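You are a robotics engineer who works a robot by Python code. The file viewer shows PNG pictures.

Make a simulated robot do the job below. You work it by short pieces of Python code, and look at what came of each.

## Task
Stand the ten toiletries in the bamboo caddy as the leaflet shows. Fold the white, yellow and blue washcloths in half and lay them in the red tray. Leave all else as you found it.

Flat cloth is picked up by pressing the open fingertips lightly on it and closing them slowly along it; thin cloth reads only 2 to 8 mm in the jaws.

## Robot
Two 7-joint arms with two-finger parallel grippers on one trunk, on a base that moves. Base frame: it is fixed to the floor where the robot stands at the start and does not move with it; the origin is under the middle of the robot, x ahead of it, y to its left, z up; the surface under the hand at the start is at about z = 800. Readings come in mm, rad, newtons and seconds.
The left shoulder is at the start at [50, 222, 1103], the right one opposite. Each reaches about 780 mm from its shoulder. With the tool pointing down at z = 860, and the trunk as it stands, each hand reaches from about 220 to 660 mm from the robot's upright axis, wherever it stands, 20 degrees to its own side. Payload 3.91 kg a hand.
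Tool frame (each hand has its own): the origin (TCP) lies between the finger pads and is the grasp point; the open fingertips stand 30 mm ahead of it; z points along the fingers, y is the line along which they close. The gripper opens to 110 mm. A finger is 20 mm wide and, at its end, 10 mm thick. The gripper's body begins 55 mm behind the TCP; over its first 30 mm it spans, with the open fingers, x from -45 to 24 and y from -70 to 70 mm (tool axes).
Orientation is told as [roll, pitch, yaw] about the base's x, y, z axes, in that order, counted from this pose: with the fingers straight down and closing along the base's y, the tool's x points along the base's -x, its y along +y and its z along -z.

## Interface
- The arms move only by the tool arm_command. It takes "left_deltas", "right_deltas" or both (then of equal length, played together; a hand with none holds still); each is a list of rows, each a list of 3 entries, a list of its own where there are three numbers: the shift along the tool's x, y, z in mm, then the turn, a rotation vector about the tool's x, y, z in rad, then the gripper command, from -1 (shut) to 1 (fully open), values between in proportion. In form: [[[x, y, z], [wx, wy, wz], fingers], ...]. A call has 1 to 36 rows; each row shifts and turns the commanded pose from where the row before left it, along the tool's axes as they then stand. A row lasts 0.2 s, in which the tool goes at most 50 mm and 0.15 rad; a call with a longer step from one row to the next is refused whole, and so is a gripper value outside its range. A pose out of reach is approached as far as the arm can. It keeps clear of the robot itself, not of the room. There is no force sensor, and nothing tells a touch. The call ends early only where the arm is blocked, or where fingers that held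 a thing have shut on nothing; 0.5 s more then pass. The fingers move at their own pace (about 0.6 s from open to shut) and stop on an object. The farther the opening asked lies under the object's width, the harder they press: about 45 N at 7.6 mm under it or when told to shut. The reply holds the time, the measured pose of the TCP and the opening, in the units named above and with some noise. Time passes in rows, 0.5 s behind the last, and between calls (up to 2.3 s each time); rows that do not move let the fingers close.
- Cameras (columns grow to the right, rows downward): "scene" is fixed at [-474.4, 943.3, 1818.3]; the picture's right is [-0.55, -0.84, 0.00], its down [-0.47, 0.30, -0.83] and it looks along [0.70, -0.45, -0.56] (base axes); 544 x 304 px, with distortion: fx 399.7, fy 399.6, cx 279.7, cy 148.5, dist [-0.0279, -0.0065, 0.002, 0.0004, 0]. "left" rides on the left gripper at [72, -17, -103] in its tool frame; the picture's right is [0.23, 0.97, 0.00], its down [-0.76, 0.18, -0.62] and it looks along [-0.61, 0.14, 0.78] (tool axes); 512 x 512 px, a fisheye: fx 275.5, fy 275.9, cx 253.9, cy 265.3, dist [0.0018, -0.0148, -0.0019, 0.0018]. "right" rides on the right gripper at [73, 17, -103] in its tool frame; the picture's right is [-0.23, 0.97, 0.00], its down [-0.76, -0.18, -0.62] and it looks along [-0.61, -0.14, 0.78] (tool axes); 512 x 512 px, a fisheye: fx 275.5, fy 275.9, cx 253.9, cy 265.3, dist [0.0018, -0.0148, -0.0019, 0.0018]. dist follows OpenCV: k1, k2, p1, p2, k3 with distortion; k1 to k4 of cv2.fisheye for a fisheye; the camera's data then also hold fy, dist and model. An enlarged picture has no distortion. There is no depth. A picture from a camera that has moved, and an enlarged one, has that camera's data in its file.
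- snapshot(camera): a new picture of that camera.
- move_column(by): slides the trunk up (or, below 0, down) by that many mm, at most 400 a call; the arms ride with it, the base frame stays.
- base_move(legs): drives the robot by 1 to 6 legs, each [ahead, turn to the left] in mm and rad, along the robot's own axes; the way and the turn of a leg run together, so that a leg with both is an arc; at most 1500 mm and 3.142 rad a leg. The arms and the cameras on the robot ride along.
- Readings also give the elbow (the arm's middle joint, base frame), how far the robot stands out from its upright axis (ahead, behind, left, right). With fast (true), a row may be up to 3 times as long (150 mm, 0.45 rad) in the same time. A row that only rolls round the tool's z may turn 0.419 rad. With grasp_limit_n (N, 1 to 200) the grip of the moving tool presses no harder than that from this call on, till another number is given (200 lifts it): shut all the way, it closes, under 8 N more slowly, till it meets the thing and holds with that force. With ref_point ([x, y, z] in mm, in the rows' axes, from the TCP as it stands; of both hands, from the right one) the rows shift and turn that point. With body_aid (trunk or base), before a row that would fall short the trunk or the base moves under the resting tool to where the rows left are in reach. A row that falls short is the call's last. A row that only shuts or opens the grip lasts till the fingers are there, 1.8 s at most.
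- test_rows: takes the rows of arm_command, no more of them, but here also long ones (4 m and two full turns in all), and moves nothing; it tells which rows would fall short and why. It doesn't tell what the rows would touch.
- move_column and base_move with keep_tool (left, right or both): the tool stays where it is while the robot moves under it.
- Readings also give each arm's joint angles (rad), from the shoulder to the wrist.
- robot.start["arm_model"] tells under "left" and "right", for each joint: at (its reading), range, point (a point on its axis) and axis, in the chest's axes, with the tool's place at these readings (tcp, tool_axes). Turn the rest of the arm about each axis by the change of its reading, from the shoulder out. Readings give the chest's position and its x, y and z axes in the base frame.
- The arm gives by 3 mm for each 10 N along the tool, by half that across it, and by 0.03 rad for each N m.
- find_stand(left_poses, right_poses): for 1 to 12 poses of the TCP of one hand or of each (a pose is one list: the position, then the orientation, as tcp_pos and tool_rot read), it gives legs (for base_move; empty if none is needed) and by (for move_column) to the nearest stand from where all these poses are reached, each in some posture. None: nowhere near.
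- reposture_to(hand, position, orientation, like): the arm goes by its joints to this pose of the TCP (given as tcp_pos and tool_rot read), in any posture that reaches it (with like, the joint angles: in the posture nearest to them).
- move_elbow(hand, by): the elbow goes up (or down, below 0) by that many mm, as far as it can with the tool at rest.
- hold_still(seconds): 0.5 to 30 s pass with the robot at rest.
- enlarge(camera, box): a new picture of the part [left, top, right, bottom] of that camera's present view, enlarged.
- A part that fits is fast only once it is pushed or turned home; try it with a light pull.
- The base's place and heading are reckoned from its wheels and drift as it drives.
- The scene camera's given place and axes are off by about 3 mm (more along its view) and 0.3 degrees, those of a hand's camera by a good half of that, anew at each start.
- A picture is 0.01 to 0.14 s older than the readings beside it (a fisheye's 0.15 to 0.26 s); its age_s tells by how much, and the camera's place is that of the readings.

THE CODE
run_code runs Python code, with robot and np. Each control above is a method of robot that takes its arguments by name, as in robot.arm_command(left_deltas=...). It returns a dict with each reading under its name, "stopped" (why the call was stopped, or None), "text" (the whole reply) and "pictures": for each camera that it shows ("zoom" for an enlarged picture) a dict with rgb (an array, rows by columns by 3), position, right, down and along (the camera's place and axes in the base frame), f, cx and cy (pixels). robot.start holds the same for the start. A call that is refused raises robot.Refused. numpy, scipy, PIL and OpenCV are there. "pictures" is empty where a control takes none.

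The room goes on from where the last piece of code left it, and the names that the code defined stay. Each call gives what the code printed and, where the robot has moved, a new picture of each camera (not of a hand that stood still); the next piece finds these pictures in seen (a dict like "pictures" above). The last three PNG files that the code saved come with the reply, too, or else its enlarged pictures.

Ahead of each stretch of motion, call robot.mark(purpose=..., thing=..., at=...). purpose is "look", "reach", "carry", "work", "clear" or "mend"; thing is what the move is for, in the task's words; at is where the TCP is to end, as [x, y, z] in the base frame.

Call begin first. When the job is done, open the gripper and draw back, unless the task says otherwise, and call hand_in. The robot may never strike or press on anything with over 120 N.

Request:
begin()

```text
The code runs in /workdir/runs/start0.
t: 0.0
left_tcp_pos: [259.0, 400.4, 1077.5]
left_tool_rot: [0.0, 0.0, 0.0]
left_opening: 110.1
left_joint angles: [0.621, 2.056, -0.265, 2.124, 2.121, -1.689, 0.372]
left_elbow: [-12.0, 488.0, 1223.0]
right_tcp_pos: [398.3, 65.8, 1034.8]
right_tool_rot: [0.0, 0.0, 0.0]
right_opening: 110.1
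right_joint angles: [1.838, 0.037, -1.485, 1.431, 1.824, -1.698, 1.422]
right_elbow: [337.0, -213.0, 1183.0]
trunk travel left (down, up): [-345.0, 138.0]
robot x, y, heading: [2.2, -1.0, 0.004]
stands out: [440.0, 290.0, 560.0, 290.0]
chest position: [-0.0, 0.0, 1102.7]
chest axes: [[1.0, 0.0, 0.0], [0.0, 1.0, 0.0], [0.0, 0.0, 1.0]]
at 0 s; pictures: scene, right, left
```

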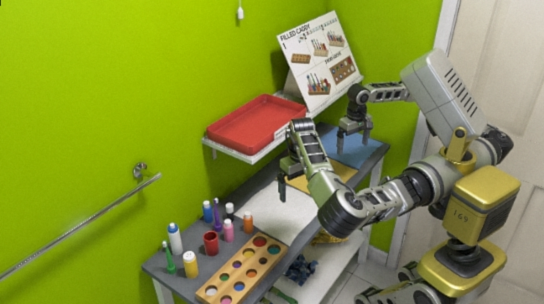

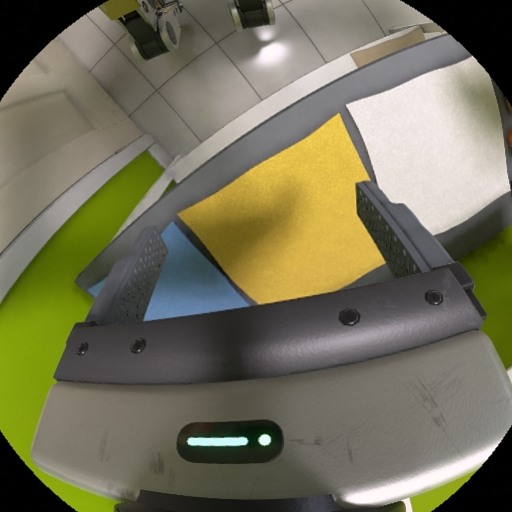

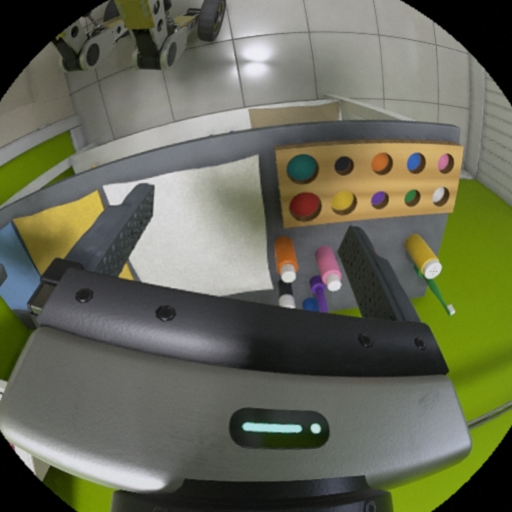

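```python
from PIL import Image
import cv2, json
def save(p,name,scale=1):
    im=Image.fromarray(np.asarray(p['rgb']).astype(np.uint8))
    if scale!=1: im=im.resize((int(im.width*scale),int(im.height*scale)),Image.LANCZOS)
    im.save(name)
print(robot.start.keys())
print(robot.start['arm_model'])
for k,v in robot.start['pictures'].items():
    print(k,{a:(b if a!='rgb' else b.shape) for a,b in v.items()})
r=robot.enlarge(camera='scene',box=[270,5,370,120]); z1=r['pictures']['zoom']; print({a:(b if a!='rgb' else b.shape) for a,b in z1.items()})
save(z1,'z1.png')
r=robot.enlarge(camera='scene',box=[140,185,300,304]); z2=r['pictures']['zoom']; save(z2,'z2.png')
r=robot.enlarge(camera='scene',box=[190,80,400,260]); z3=r['pictures']['zoom']; save(z3,'z3.png')
```

```text
dict_keys(['stopped', 'text', 't', 'left_tcp_pos', 'left_tool_rot', 'left_opening', 'left_joint angles', 'left_elbow', 'right_tcp_pos', 'right_tool_rot', 'right_opening', 'right_joint angles', 'right_elbow', 'trunk travel left (down, up)', 'robot x, y, heading', 'stands out', 'chest position', 'chest axes', 'pictures', 'arm_model'])
{'left': {'at': [0.62081, 2.0567, -0.26477, 2.12424, 2.12058, -1.6893, 0.3721], 'range': [[-1.15192, 2.96706], [-0.40143, 2.56563], [-2.56563, 2.56563], [0.03491, 2.51327], [-2.86234, 2.86234], [-2.00713, 2.00713], [-3.00197, 3.00197]], 'point': [[50.0, 157.8, 0.0], [50.0, 222.2, 0.0], [25.7, 301.2, 33.9], [-12.5, 487.8, 120.5], [77.8, 470.9, 141.8], [259.0, 400.2, 164.8], [259.0, 400.3, 109.8]], 'axis': [[0.0, -1.0, 0.0], [0.8134, 0.0, 0.5817], [0.2717, -0.8842, -0.3799], [0.2836, 0.4508, -0.8464], [-0.9252, 0.3608, -0.1178], [-0.3633, -0.9317, -0.0007], [0.0001, -0.0008, 1.0]], 'slides': [False, False, False, False, False, False, False], 'tcp': [259.0, 400.4, -25.2], 'tool_axes':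 [[-1.0, -0.0003, 0.0001], [-0.0003, 1.0, 0.0008], [-0.0001, 0.0008, -1.0]]}, 'right': {'at': [1.83818, 0.03665, -1.48545, 1.43187, 1.82404, -1.69873, 1.42262], 'range': [[-1.15192, 2.96706], [-0.40143, 2.56563], [-2.56563, 2.56563], [0.03491, 2.51327], [-2.86234, 2.86234], [-2.00713, 2.00713], [-3.00197, 3.00197]], 'point': [[50.0, -157.8, 0.0], [50.0, -222.2, 0.0], [136.0, -225.5, 23.6], [337.1, -213.2, 80.4], [369.6, -126.3, 97.1], [398.2, 65.8, 122.1], [398.2, 65.8, 67.1]], 'axis': [[0.0, -1.0, 0.0], [0.2642, 0.0, -0.9645], [0.9638, -0.0366, 0.264], [-0.2663, -0.0851, 0.9601], [0.146, 0.981, 0.1274], [0.9891, -0.1472, 0.0004], [0.0003, -0.0001, -1.0]], 'slides': [False, False, False, False, False, False, False], 'tcp': [398.2, 65.8, -67.9], 'tool_axes': [[-1.0, -0.0003, -0.0003], [-0.0003, 1.0, -0.0001], [0.0003, -0.0001, -1.0]]}}
scene {'position': array([-474.4,  943.3, 1818.3]), 'right': array([-0.545 , -0.8384,  0.    ]), 'down': array([-0.4672,  0.3037, -0.8304]), 'along': array([ 0.6962, -0.4525, -0.5572]), 'f': 399.7, 'cx': 279.7, 'cy': 148.5, 'fy': 399.6, 'dist': array([-0.0279, -0.0065,  0.002 ,  0.0004,  0.    ]), 'model': 'radial', 'age_s': 0.079, 'rgb': (304, 544, 3)}
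right {'position': array([ 324.7,   82.2, 1138.1]), 'right': array([2.263e-01, 9.740e-01, 4.000e-04]), 'down': array([ 0.7616, -0.1772,  0.6233]), 'along': array([ 0.6071, -0.1408, -0.782 ]), 'f': 275.5, 'cx': 253.9, 'cy': 265.3, 'fy': 275.9, 'dist': array([ 0.0018, -0.0148, -0.0019,  0.0018]), 'model': 'fisheye', 'age_s': 0.228, 'rgb': (512, 512, 3)}
left {'position': array([ 186.4,  384. , 1180.6]), 'right': array([-0.2282,  0.9736,  0.0014]), 'down': array([0.7616, 0.1776, 0.6232]), 'along': array([ 0.6065,  0.1431, -0.7821]), 'f': 275.5, 'cx': 253.9, 'cy': 265.3, 'fy': 275.9, 'dist': array([ 0.0018, -0.0148, -0.0019,  0.0018]), 'model': 'fisheye', 'age_s': 0.198, 'rgb': (512, 512, 3)}
{'position': array([-474.4,  943.3, 1818.3]), 'right': array([-0.545 , -0.8384,  0.    ]), 'down': array([-0.4672,  0.3037, -0.8304]), 'along': array([ 0.6962, -0.4525, -0.5572]), 'f': 1058.1, 'cx': 164.5, 'cy': 382.7, 'age_s': 0.079, 'rgb': (307, 544, 3)}
at 0 s; pictures: z1.png, z2.png, z3.png
```

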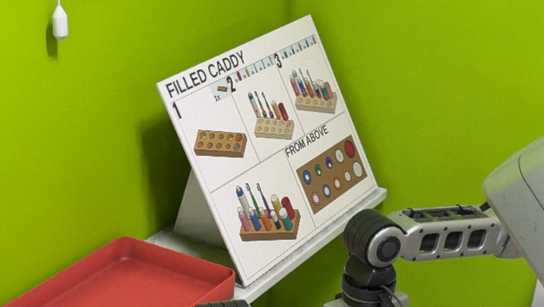

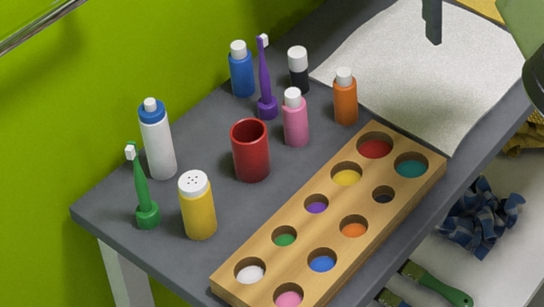

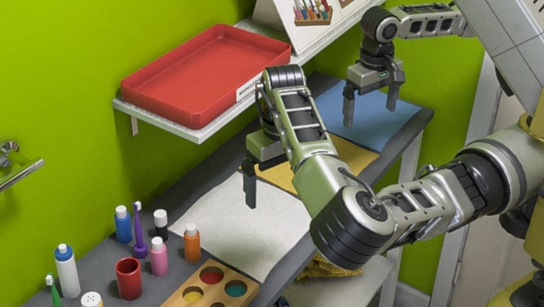

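```python
def zoom(cam,box,name=None,scale=1):
    r=robot.enlarge(camera=cam,box=box); z=r['pictures']['zoom']
    if name: save(z,name,scale)
    return z
z=zoom('scene',[295,55,365,112],'a.png',2)
z=zoom('scene',[280,15,355,70],'b.png',2)
z=zoom('scene',[145,190,270,304],'c.png',2)
```

```text
at 0 s; pictures: a.png, b.png, c.png
```

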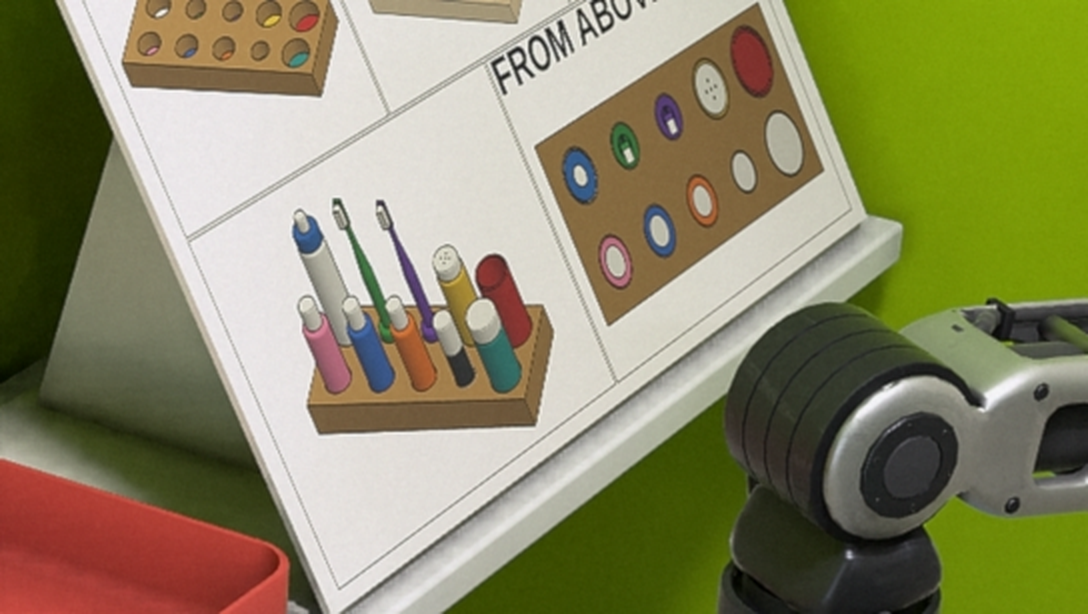

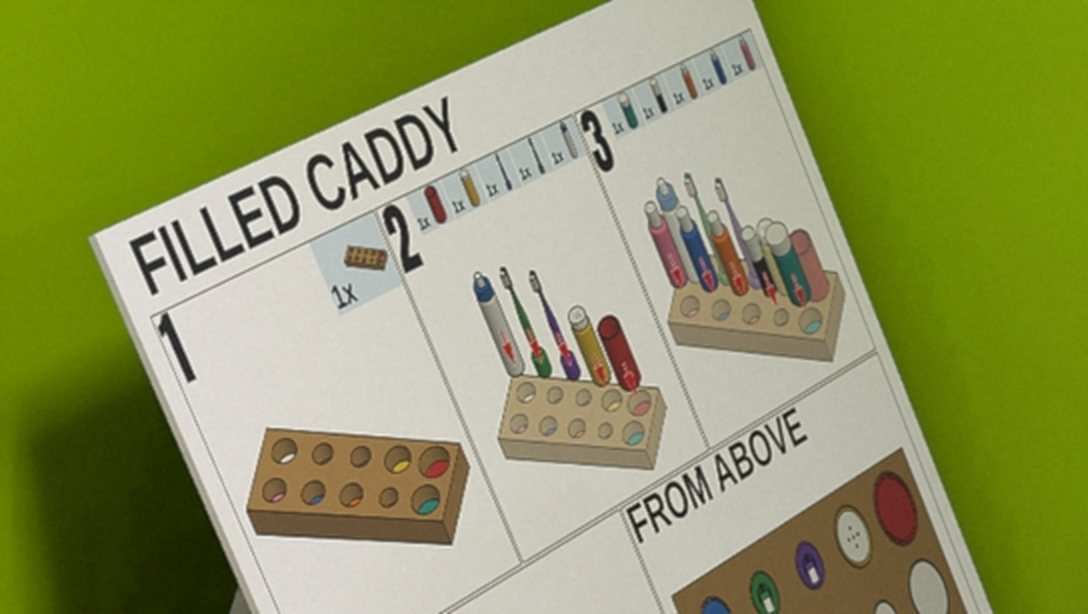

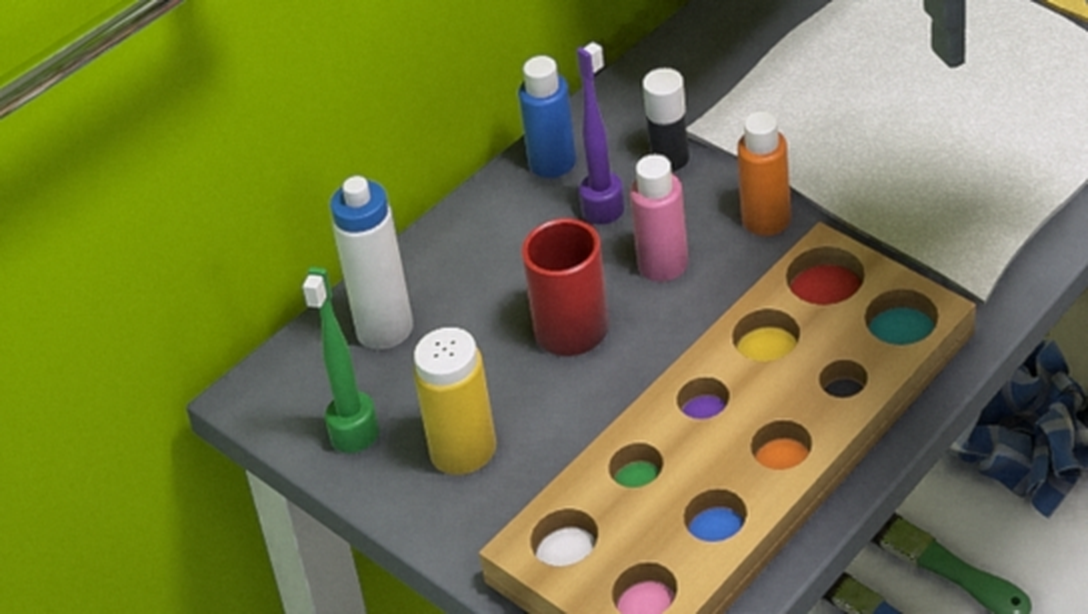

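```python
z=zoom('scene',[240,200,400,304],'a.png',2)
z=zoom('scene',[190,85,330,175],'b.png',2)
z=zoom('scene',[290,110,420,215],'c.png',2)
```

```text
at 0 s; pictures: a.png, b.png, c.png
```

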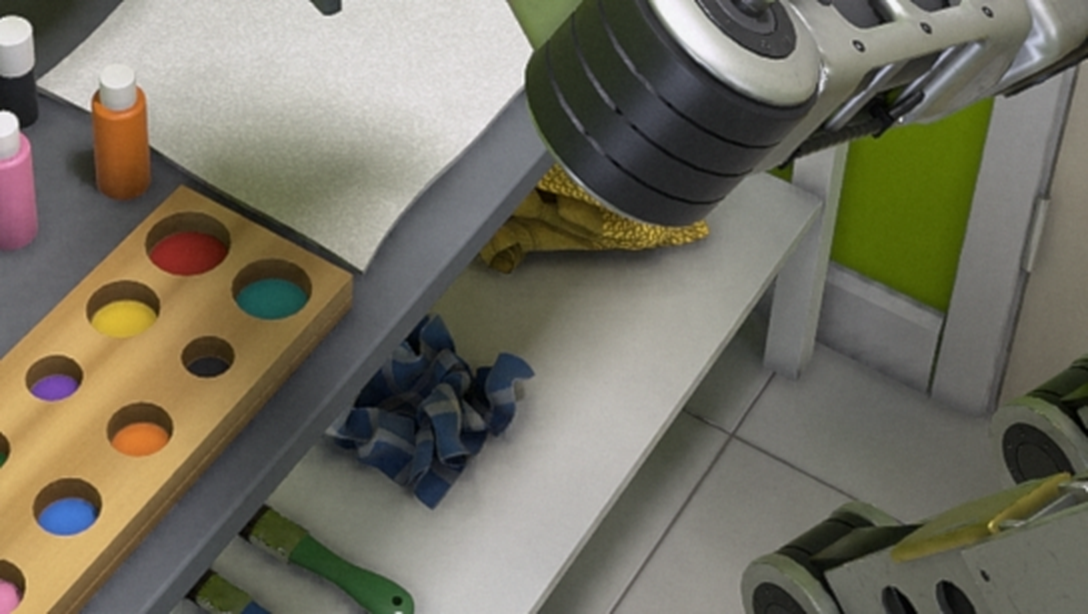

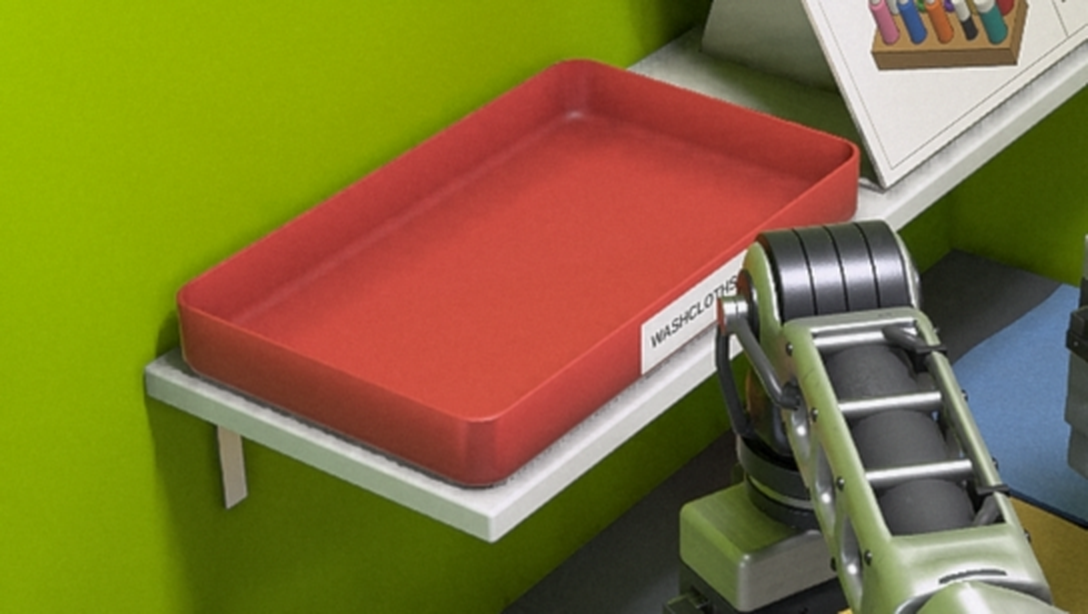

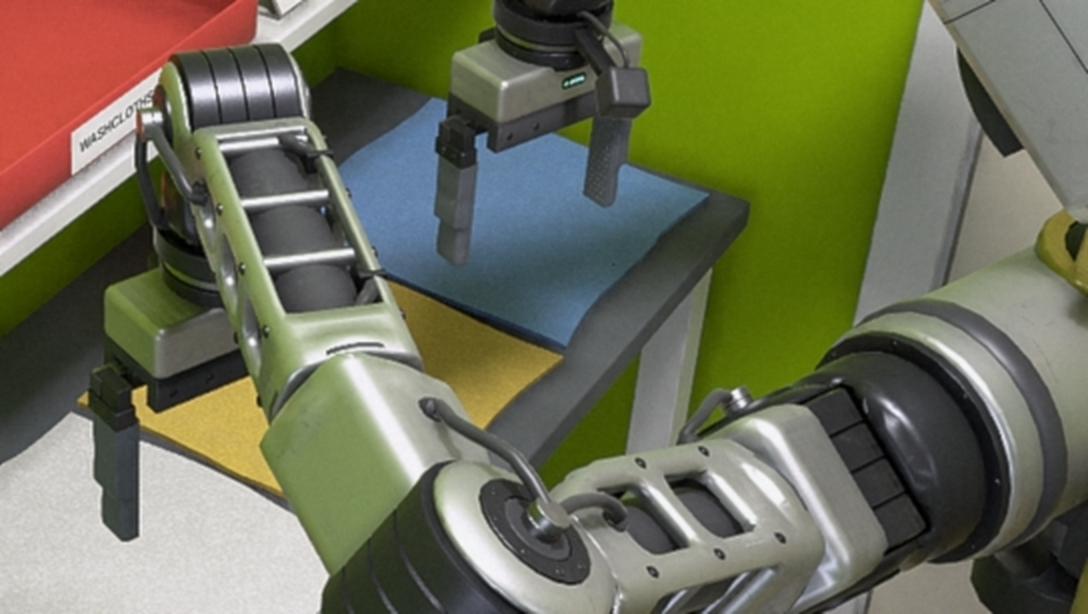

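```python
z=zoom('left',[250,110,490,340],'a.png',2)
z=zoom('left',[0,100,300,320],'b.png',2)
z=zoom('right',[60,0,512,330],'c.png',2)
```

```text
at 0 s; pictures: a.png, b.png, c.png
```

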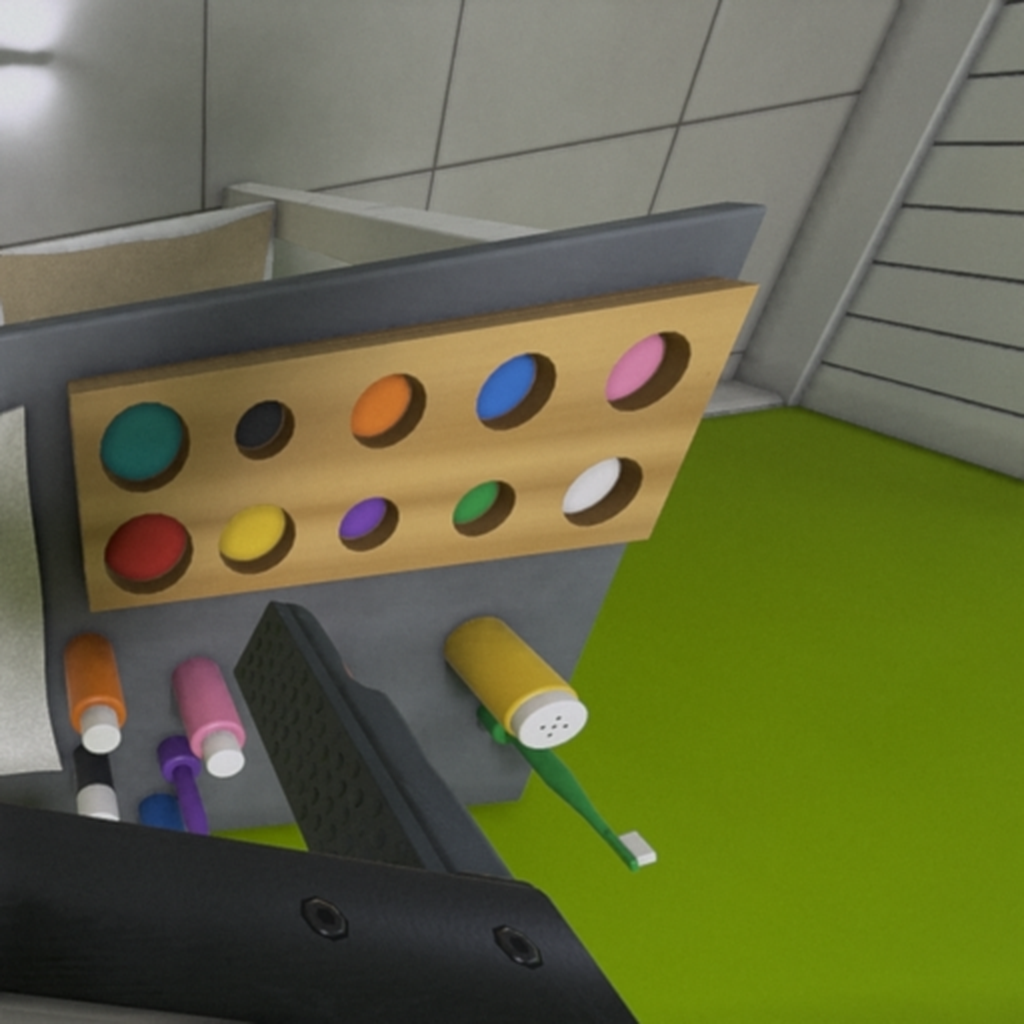

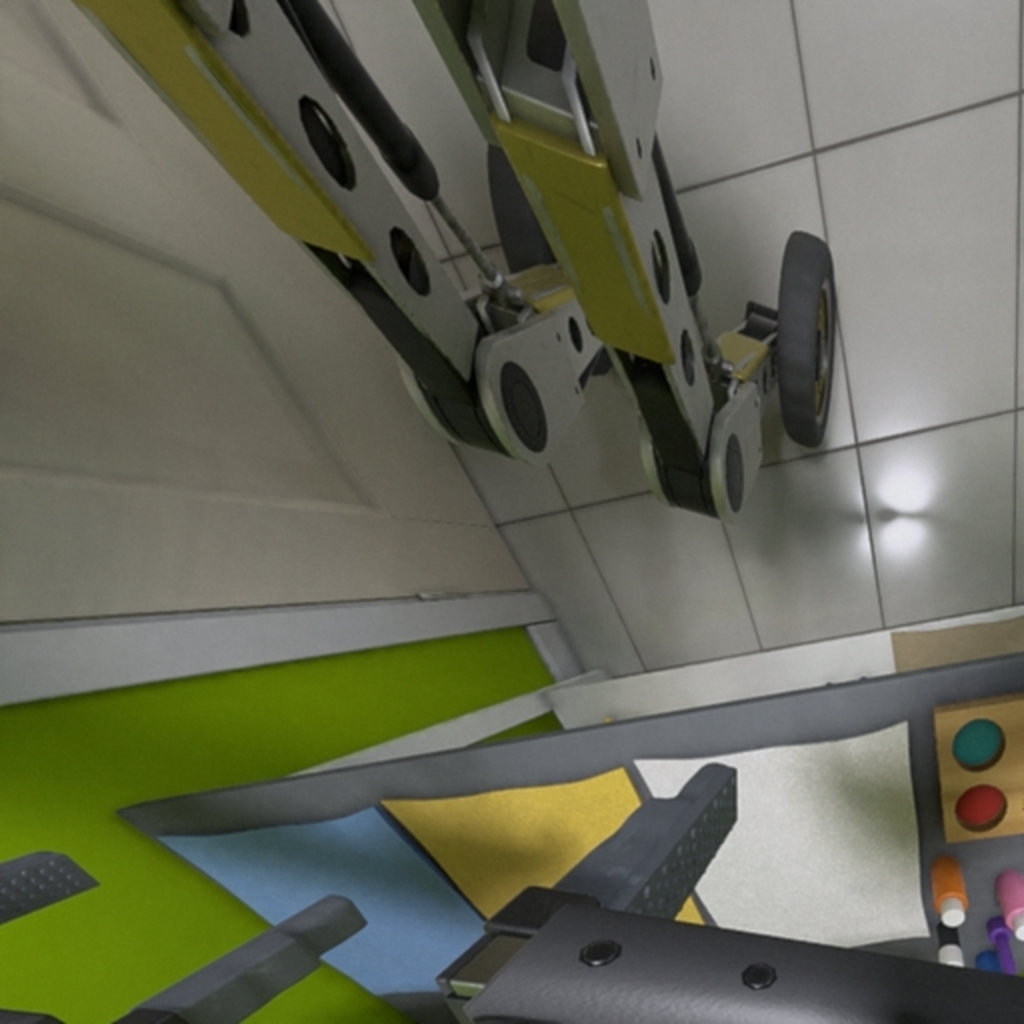

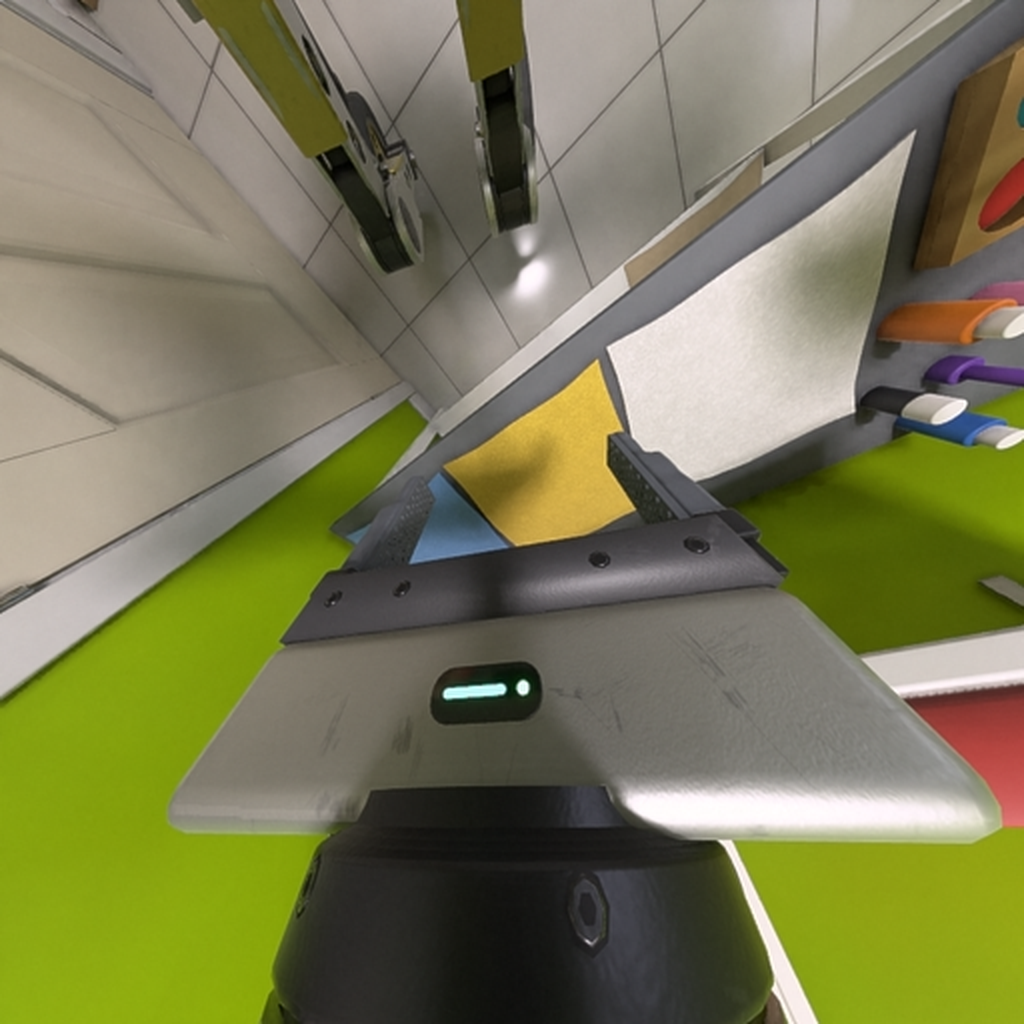

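```python
from scipy.spatial.transform import Rotation as Rot
def camR(p): return np.array([p['right'],p['down'],p['along']],float)
def proj(p,X):
    X=np.asarray(X,float); sh=X.shape[:-1]; X=X.reshape(-1,3)
    c=(X-np.asarray(p['position'],float))@camR(p).T
    fx=p['f']; fy=p.get('fy',fx); m=p.get('model')
    if m=='fisheye':
        r=np.hypot(c[:,0],c[:,1]); th=np.arctan2(r,c[:,2]); k=p['dist']
        td=th*(1+k[0]*th**2+k[1]*th**4+k[2]*th**6+k[3]*th**8)
        s=td/np.maximum(r,1e-9); u=fx*c[:,0]*s+p['cx']; v=fy*c[:,1]*s+p['cy']
    else:
        zz=np.where(c[:,2]>1e-6,c[:,2],np.nan)
        x=c[:,0]/zz; y=c[:,1]/zz
        if m=='radial':
            k1,k2,p1,p2,k3=p['dist']; r2=x*x+y*y; d=1+k1*r2+k2*r2*r2+k3*r2**3
            x,y=x*d+2*p1*x*y+p2*(r2+2*x*x), y*d+p1*(r2+2*y*y)+2*p2*x*y
        u=fx*x+p['cx']; v=fy*y+p['cy']
    return np.stack([u,v],-1).reshape(sh+(2,))
def ray(p,uv):
    u,v=uv; fx=p['f']; fy=p.get('fy',fx); m=p.get('model')
    x=(u-p['cx'])/fx; y=(v-p['cy'])/fy
    if m=='fisheye':
        td=np.hypot(x,y); k=p['dist']; th=td
        for _ in range(30): th=td/(1+k[0]*th**2+k[1]*th**4+k[2]*th**6+k[3]*th**8)
        d=np.array([np.sin(th)*x/max(td,1e-9),np.sin(th)*y/max(td,1e-9),np.cos(th)])
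    elif m=='radial':
        K=np.array([[fx,0,p['cx']],[0,fy,p['cy']],[0,0,1]])
        q=cv2.undistortPoints(np.array([[[u,v]]],float),K,np.array(p['dist']))[0,0]; d=np.array([q[0],q[1],1])
    else: d=np.array([x,y,1.])
    d=np.linalg.solve(camR(p),d); return d/np.linalg.norm(d)
def onz(p,uv,z):
    d=ray(p,uv); o=np.asarray(p['position'],float); return o+d*(z-o[2])/d[2]
def tri(obs):
    A=np.zeros((3,3)); b=np.zeros(3)
    for p,uv in obs:
        d=ray(p,uv); M=np.eye(3)-np.outer(d,d); A+=M; b+=M@np.asarray(p['position'],float)
    X=np.linalg.solve(A,b)
    res=[float(np.linalg.norm(np.cross(X-np.asarray(p['position'],float),ray(p,uv)))) for p,uv in obs]
    return X,res
def ortho(p,z,xr,yr,res=1.0,name=None,grid=50):
    # image: up = +x, left = +y
    xs=np.arange(xr[1],xr[0],-res); ys=np.arange(yr[1],yr[0],-res)
    Y,X=np.meshgrid(ys,xs); P=np.stack([X,Y,np.full_like(X,z,dtype=float)],-1)
    uv=np.nan_to_num(proj(p,P),nan=-10).astype(np.float32)
    im=cv2.remap(np.asarray(p['rgb']).astype(np.uint8),uv[...,0],uv[...,1],cv2.INTER_CUBIC)
    im=np.ascontiguousarray(im)
    if grid:
        for x in range(int(np.ceil(xr[0]/grid))*grid,int(xr[1])+1,grid):
            r=int(round((xr[1]-x)/res)); 
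            if 0<=r<im.shape[0]:
                im[r,::3]=(0,255,255); cv2.putText(im,str(x),(2,r-2),0,0.4,(255,255,0),1)
        for y in range(int(np.ceil(yr[0]/grid))*grid,int(yr[1])+1,grid):
            c=int(round((yr[1]-y)/res))
            if 0<=c<im.shape[1]:
                im[::3,c]=(0,255,255); cv2.putText(im,str(y),(c+2,12),0,0.4,(255,255,0),1)
    if name: Image.fromarray(im).save(name)
    return im
S0=robot.start['pictures']
_=ortho(S0['scene'],800,(150,850),(-450,900),1.2,'a.png',100)
_=ortho(S0['left'],800,(150,850),(-450,900),1.2,'b.png',100)
_=ortho(S0['right'],800,(150,850),(-450,900),1.2,'c.png',100)
```

```text
at 0 s; pictures: a.png, b.png, c.png
```

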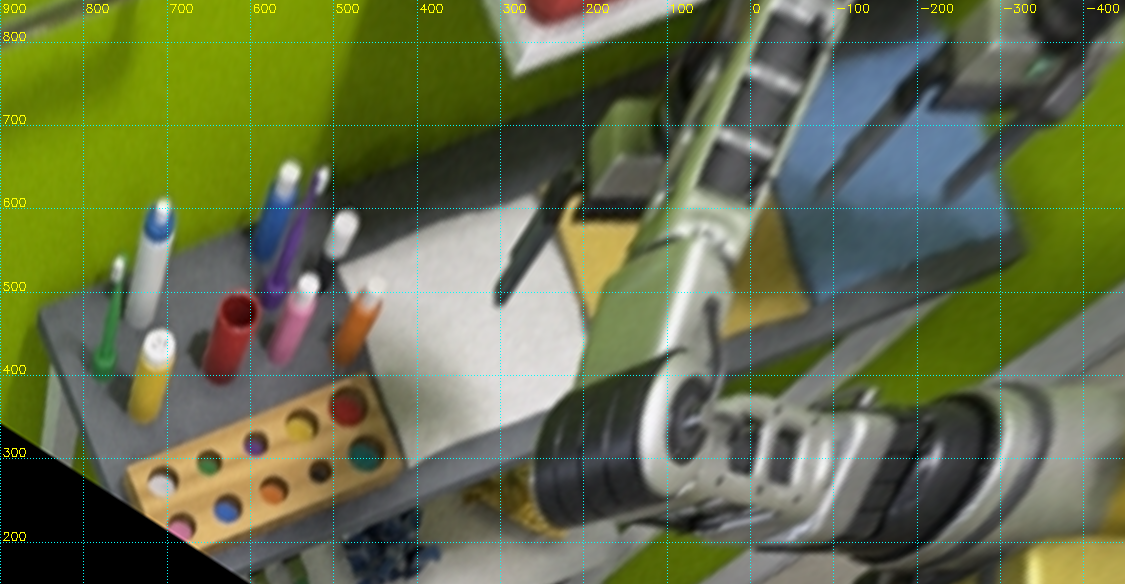

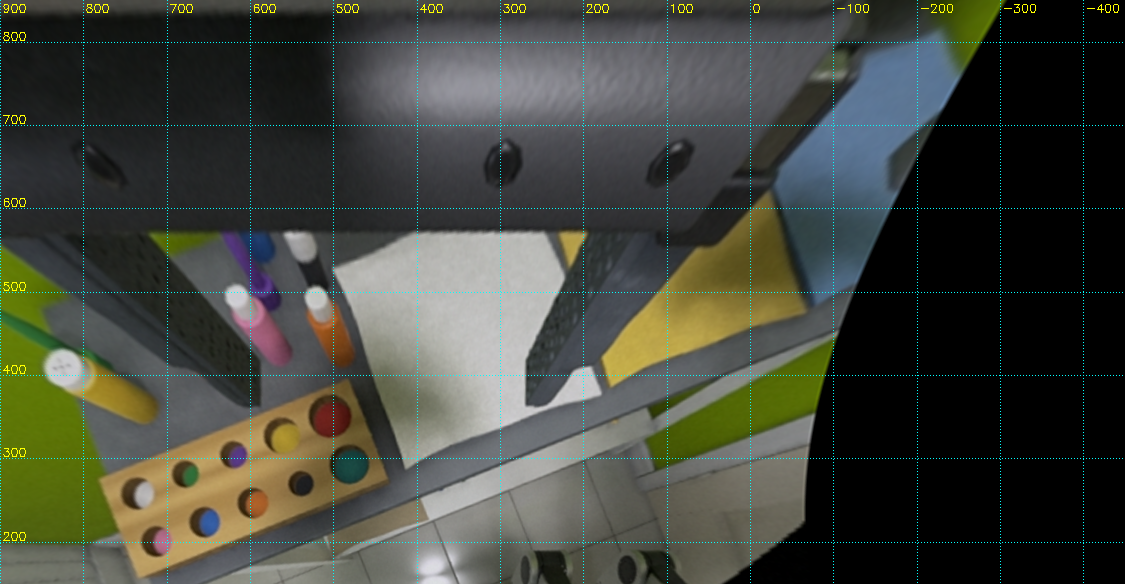

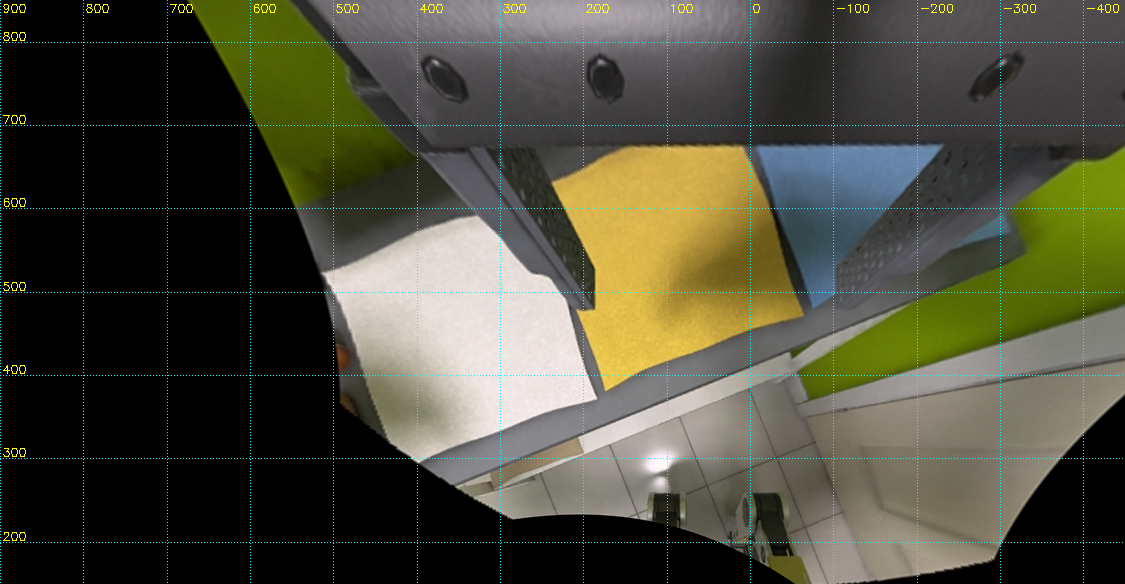

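```python
save(S0['left'],'a.png',2.4); save(S0['right'],'b.png',2.4); save(S0['scene'],'c.png',2.5)
```

```text
at 0 s; pictures: a.png, b.png, c.png
```

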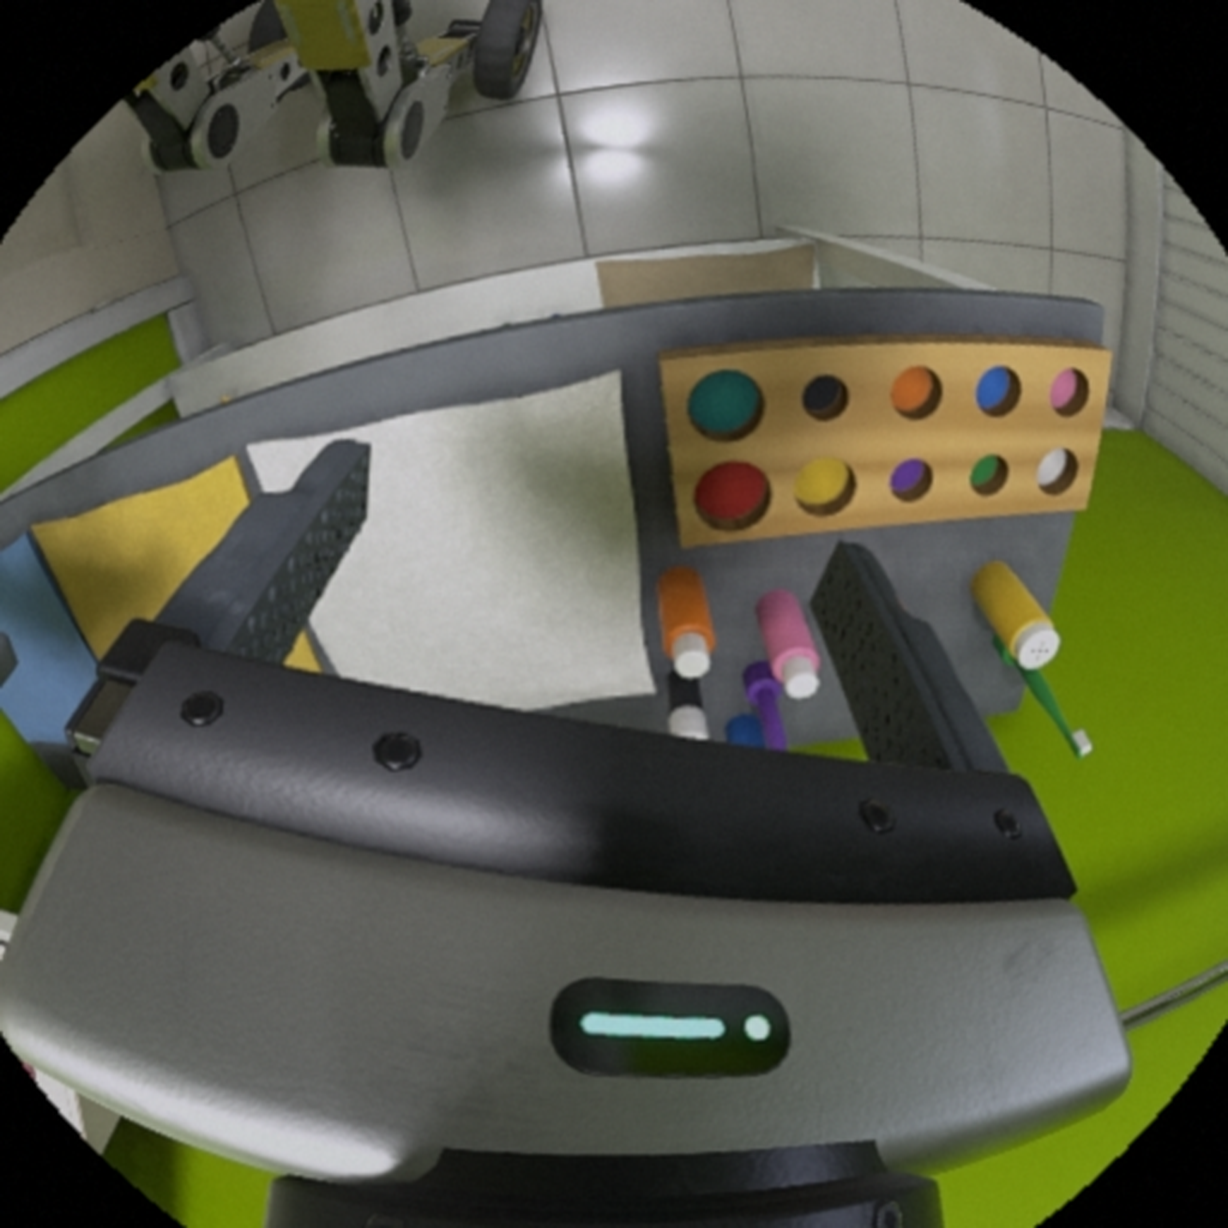

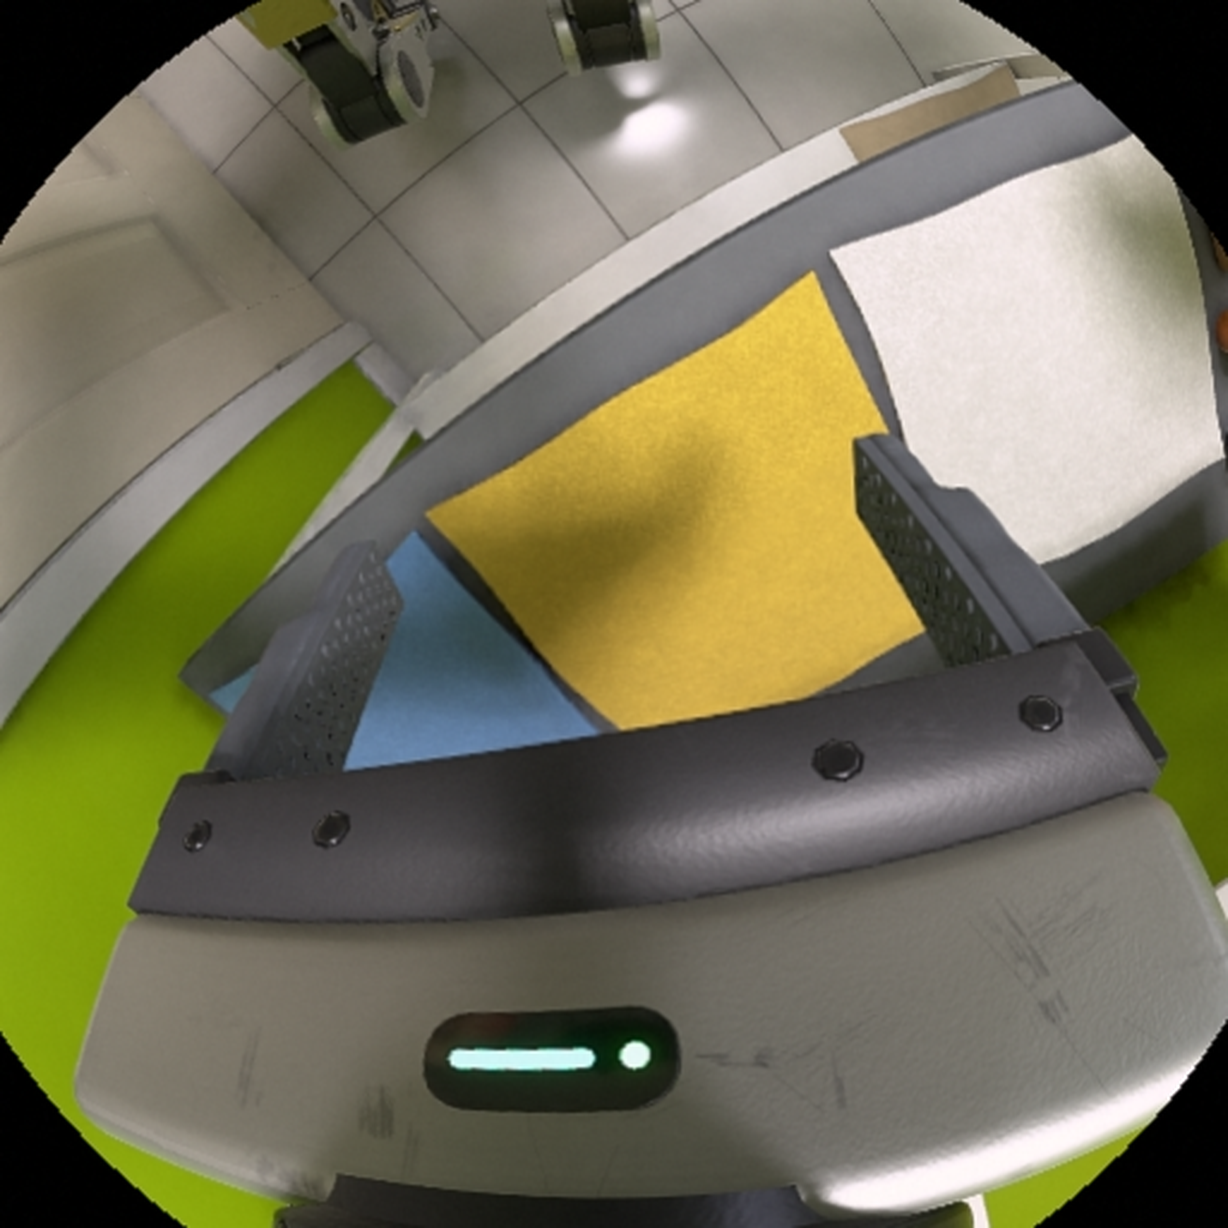

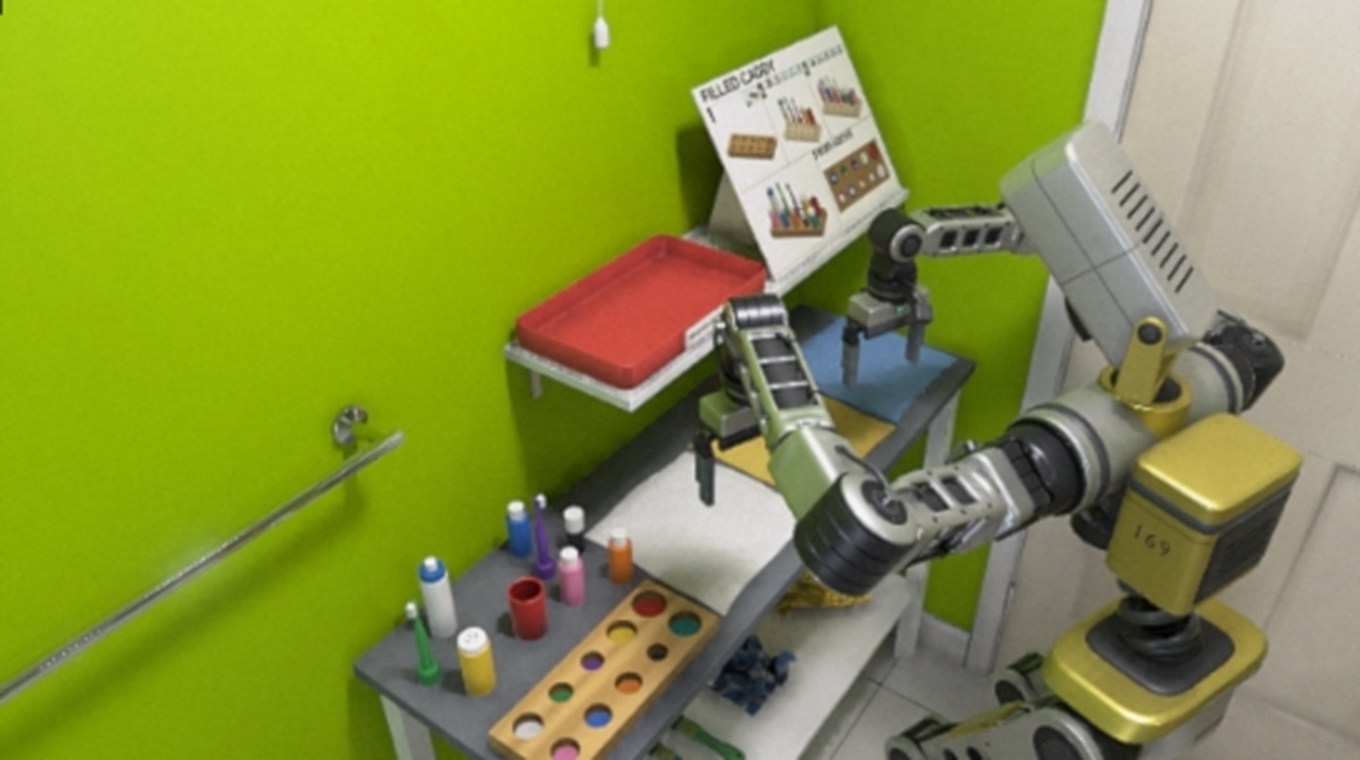

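```python
ZL1=zoom('left',[265,130,375,240],'a.png',2)
ZL2=zoom('left',[360,120,470,230],'b.png',2)
ZS1=zoom('scene',[185,225,295,304],'c.png',2)
print(ZL1['rgb'].shape,ZS1['rgb'].shape)
```

```text
(512, 512, 3) (307, 544, 3)
at 0 s; pictures: a.png, b.png, c.png
```

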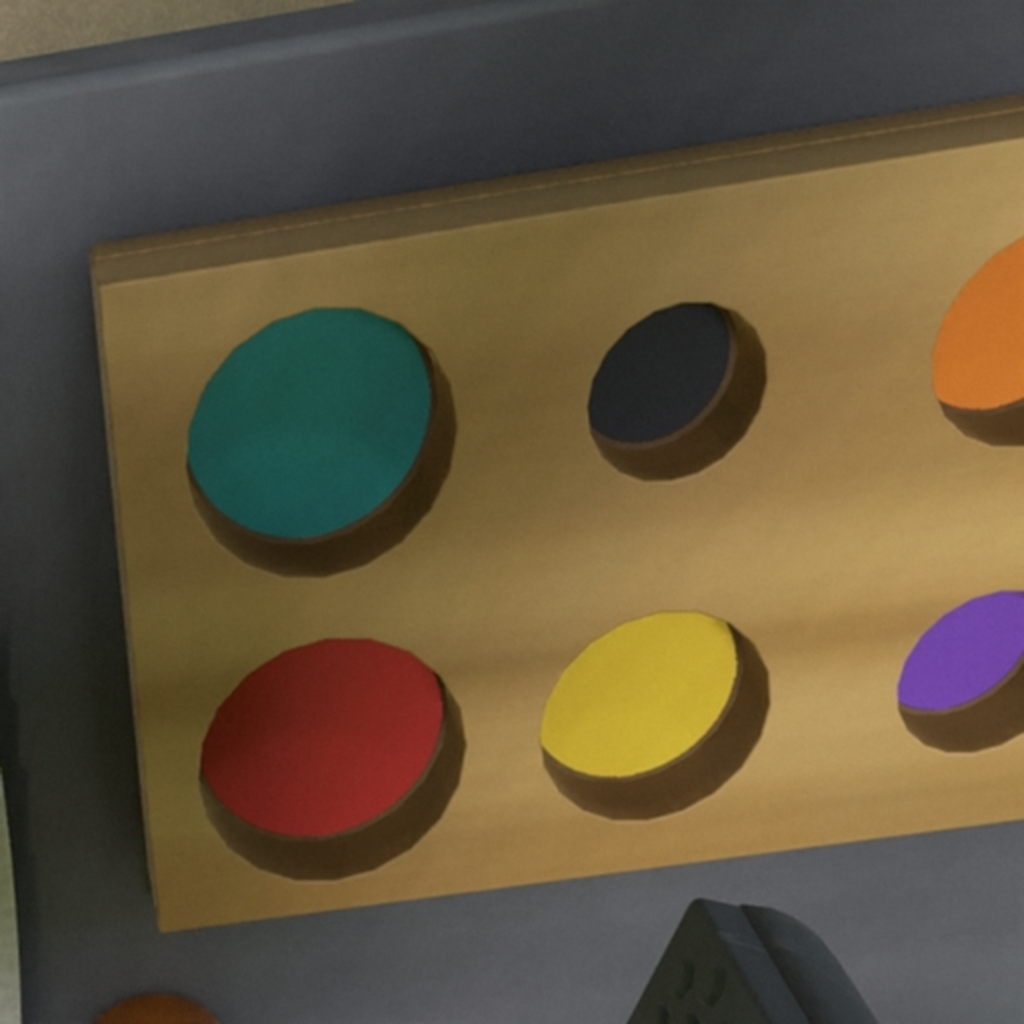

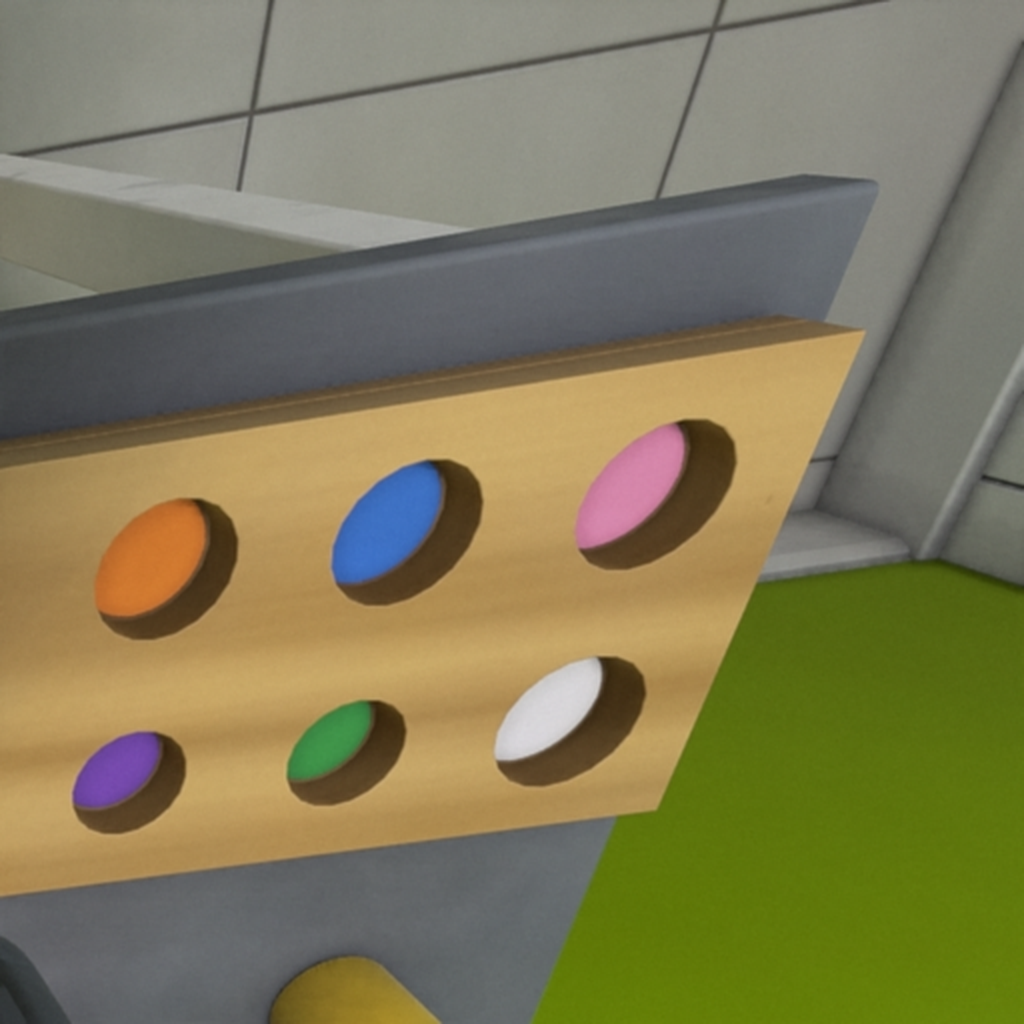

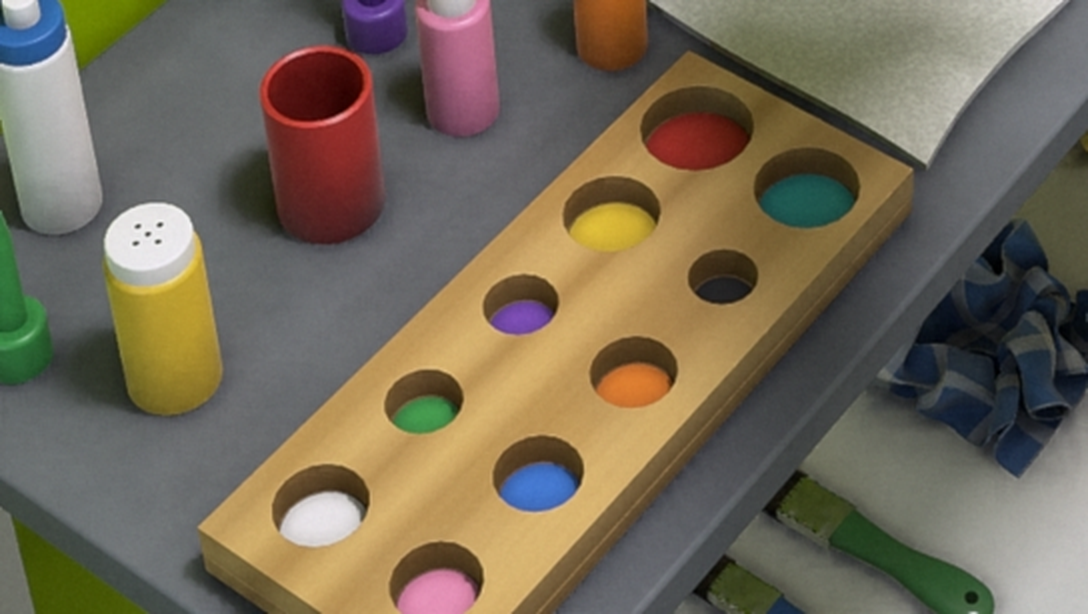

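```python
def h(uv,s=2): return ((uv[0]+0.5)/s-0.5,(uv[1]+0.5)/s-0.5)
np.set_printoptions(precision=1,suppress=True,linewidth=160)
for n,o in {
 'top FR':[(ZL1,h((100,287))),(ZS1,h((913,169)))],
 'top BR':[(ZL1,h((161,932))),(ZS1,h((689,52)))],
 'top BL':[(ZL2,h((657,810))),(ZS1,h((199,527)))],
 'bot FR':[(ZL1,h((91,247))),(ZS1,h((911,212)))],
 'teal':[(ZL1,h((322,441))),(ZS1,h((807,188)))],
 'red':[(ZL1,h((333,759))),(ZS1,h((697,128)))],
 'black':[(ZL1,h((678,391))),(ZS1,h((723,277)))],
 'yellow':[(ZL1,h((656,716))),(ZS1,h((611,213)))],
 'orange':[(ZL2,h((167,569))),(ZS1,h((633,372)))],
 'blue':[(ZL2,h((407,532))),(ZS1,h((538,473)))],
 'white':[(ZL2,h((570,721))),(ZS1,h((321,506)))],
 'green':[(ZL2,h((346,752))),(ZS1,h((424,401)))],
 'purple':[(ZL2,h((129,782))),(ZS1,h((521,304)))],
 }.items():
    X,res=tri(o); print(n,X,np.array(res))
```

```text
top FR [268.6 431.6 828.8] [1.7 1.7]
top BR [378.3 476.  829.2] [1.7 1.7]
top BL [268.6 753.2 828. ] [1.2 1.2]
bot FR [269.1 432.  802. ] [1.8 1.8]
teal [283.7 474.3 828.8] [1.2 1.2]
red [337.1 495.8 829.3] [1.1 1.1]
black [262.9 528.  828.4] [1.3 1.3]
yellow [316.3 549.5 828.9] [0.9 0.9]
orange [241.6 581.8 828.2] [1.1 1.1]
blue [220.2 635.4 827.9] [0.9 0.9]
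white [252.3 710.8 827.4] [1. 1.]
green [273.9 656.8 828. ] [0.9 0.9]
purple [295.2 602.9 828.3] [1. 1.]
at 0 s; pictures: none, as the robot has not moved
```

```python
ZS2=zoom('scene',[190,85,330,175],'a.png',2)
ZS3=zoom('scene',[135,185,245,290],'b.png',2)
ZS4=zoom('scene',[225,165,345,255],'c.png',2)
```

```text
at 0 s; pictures: a.png, b.png, c.png
```

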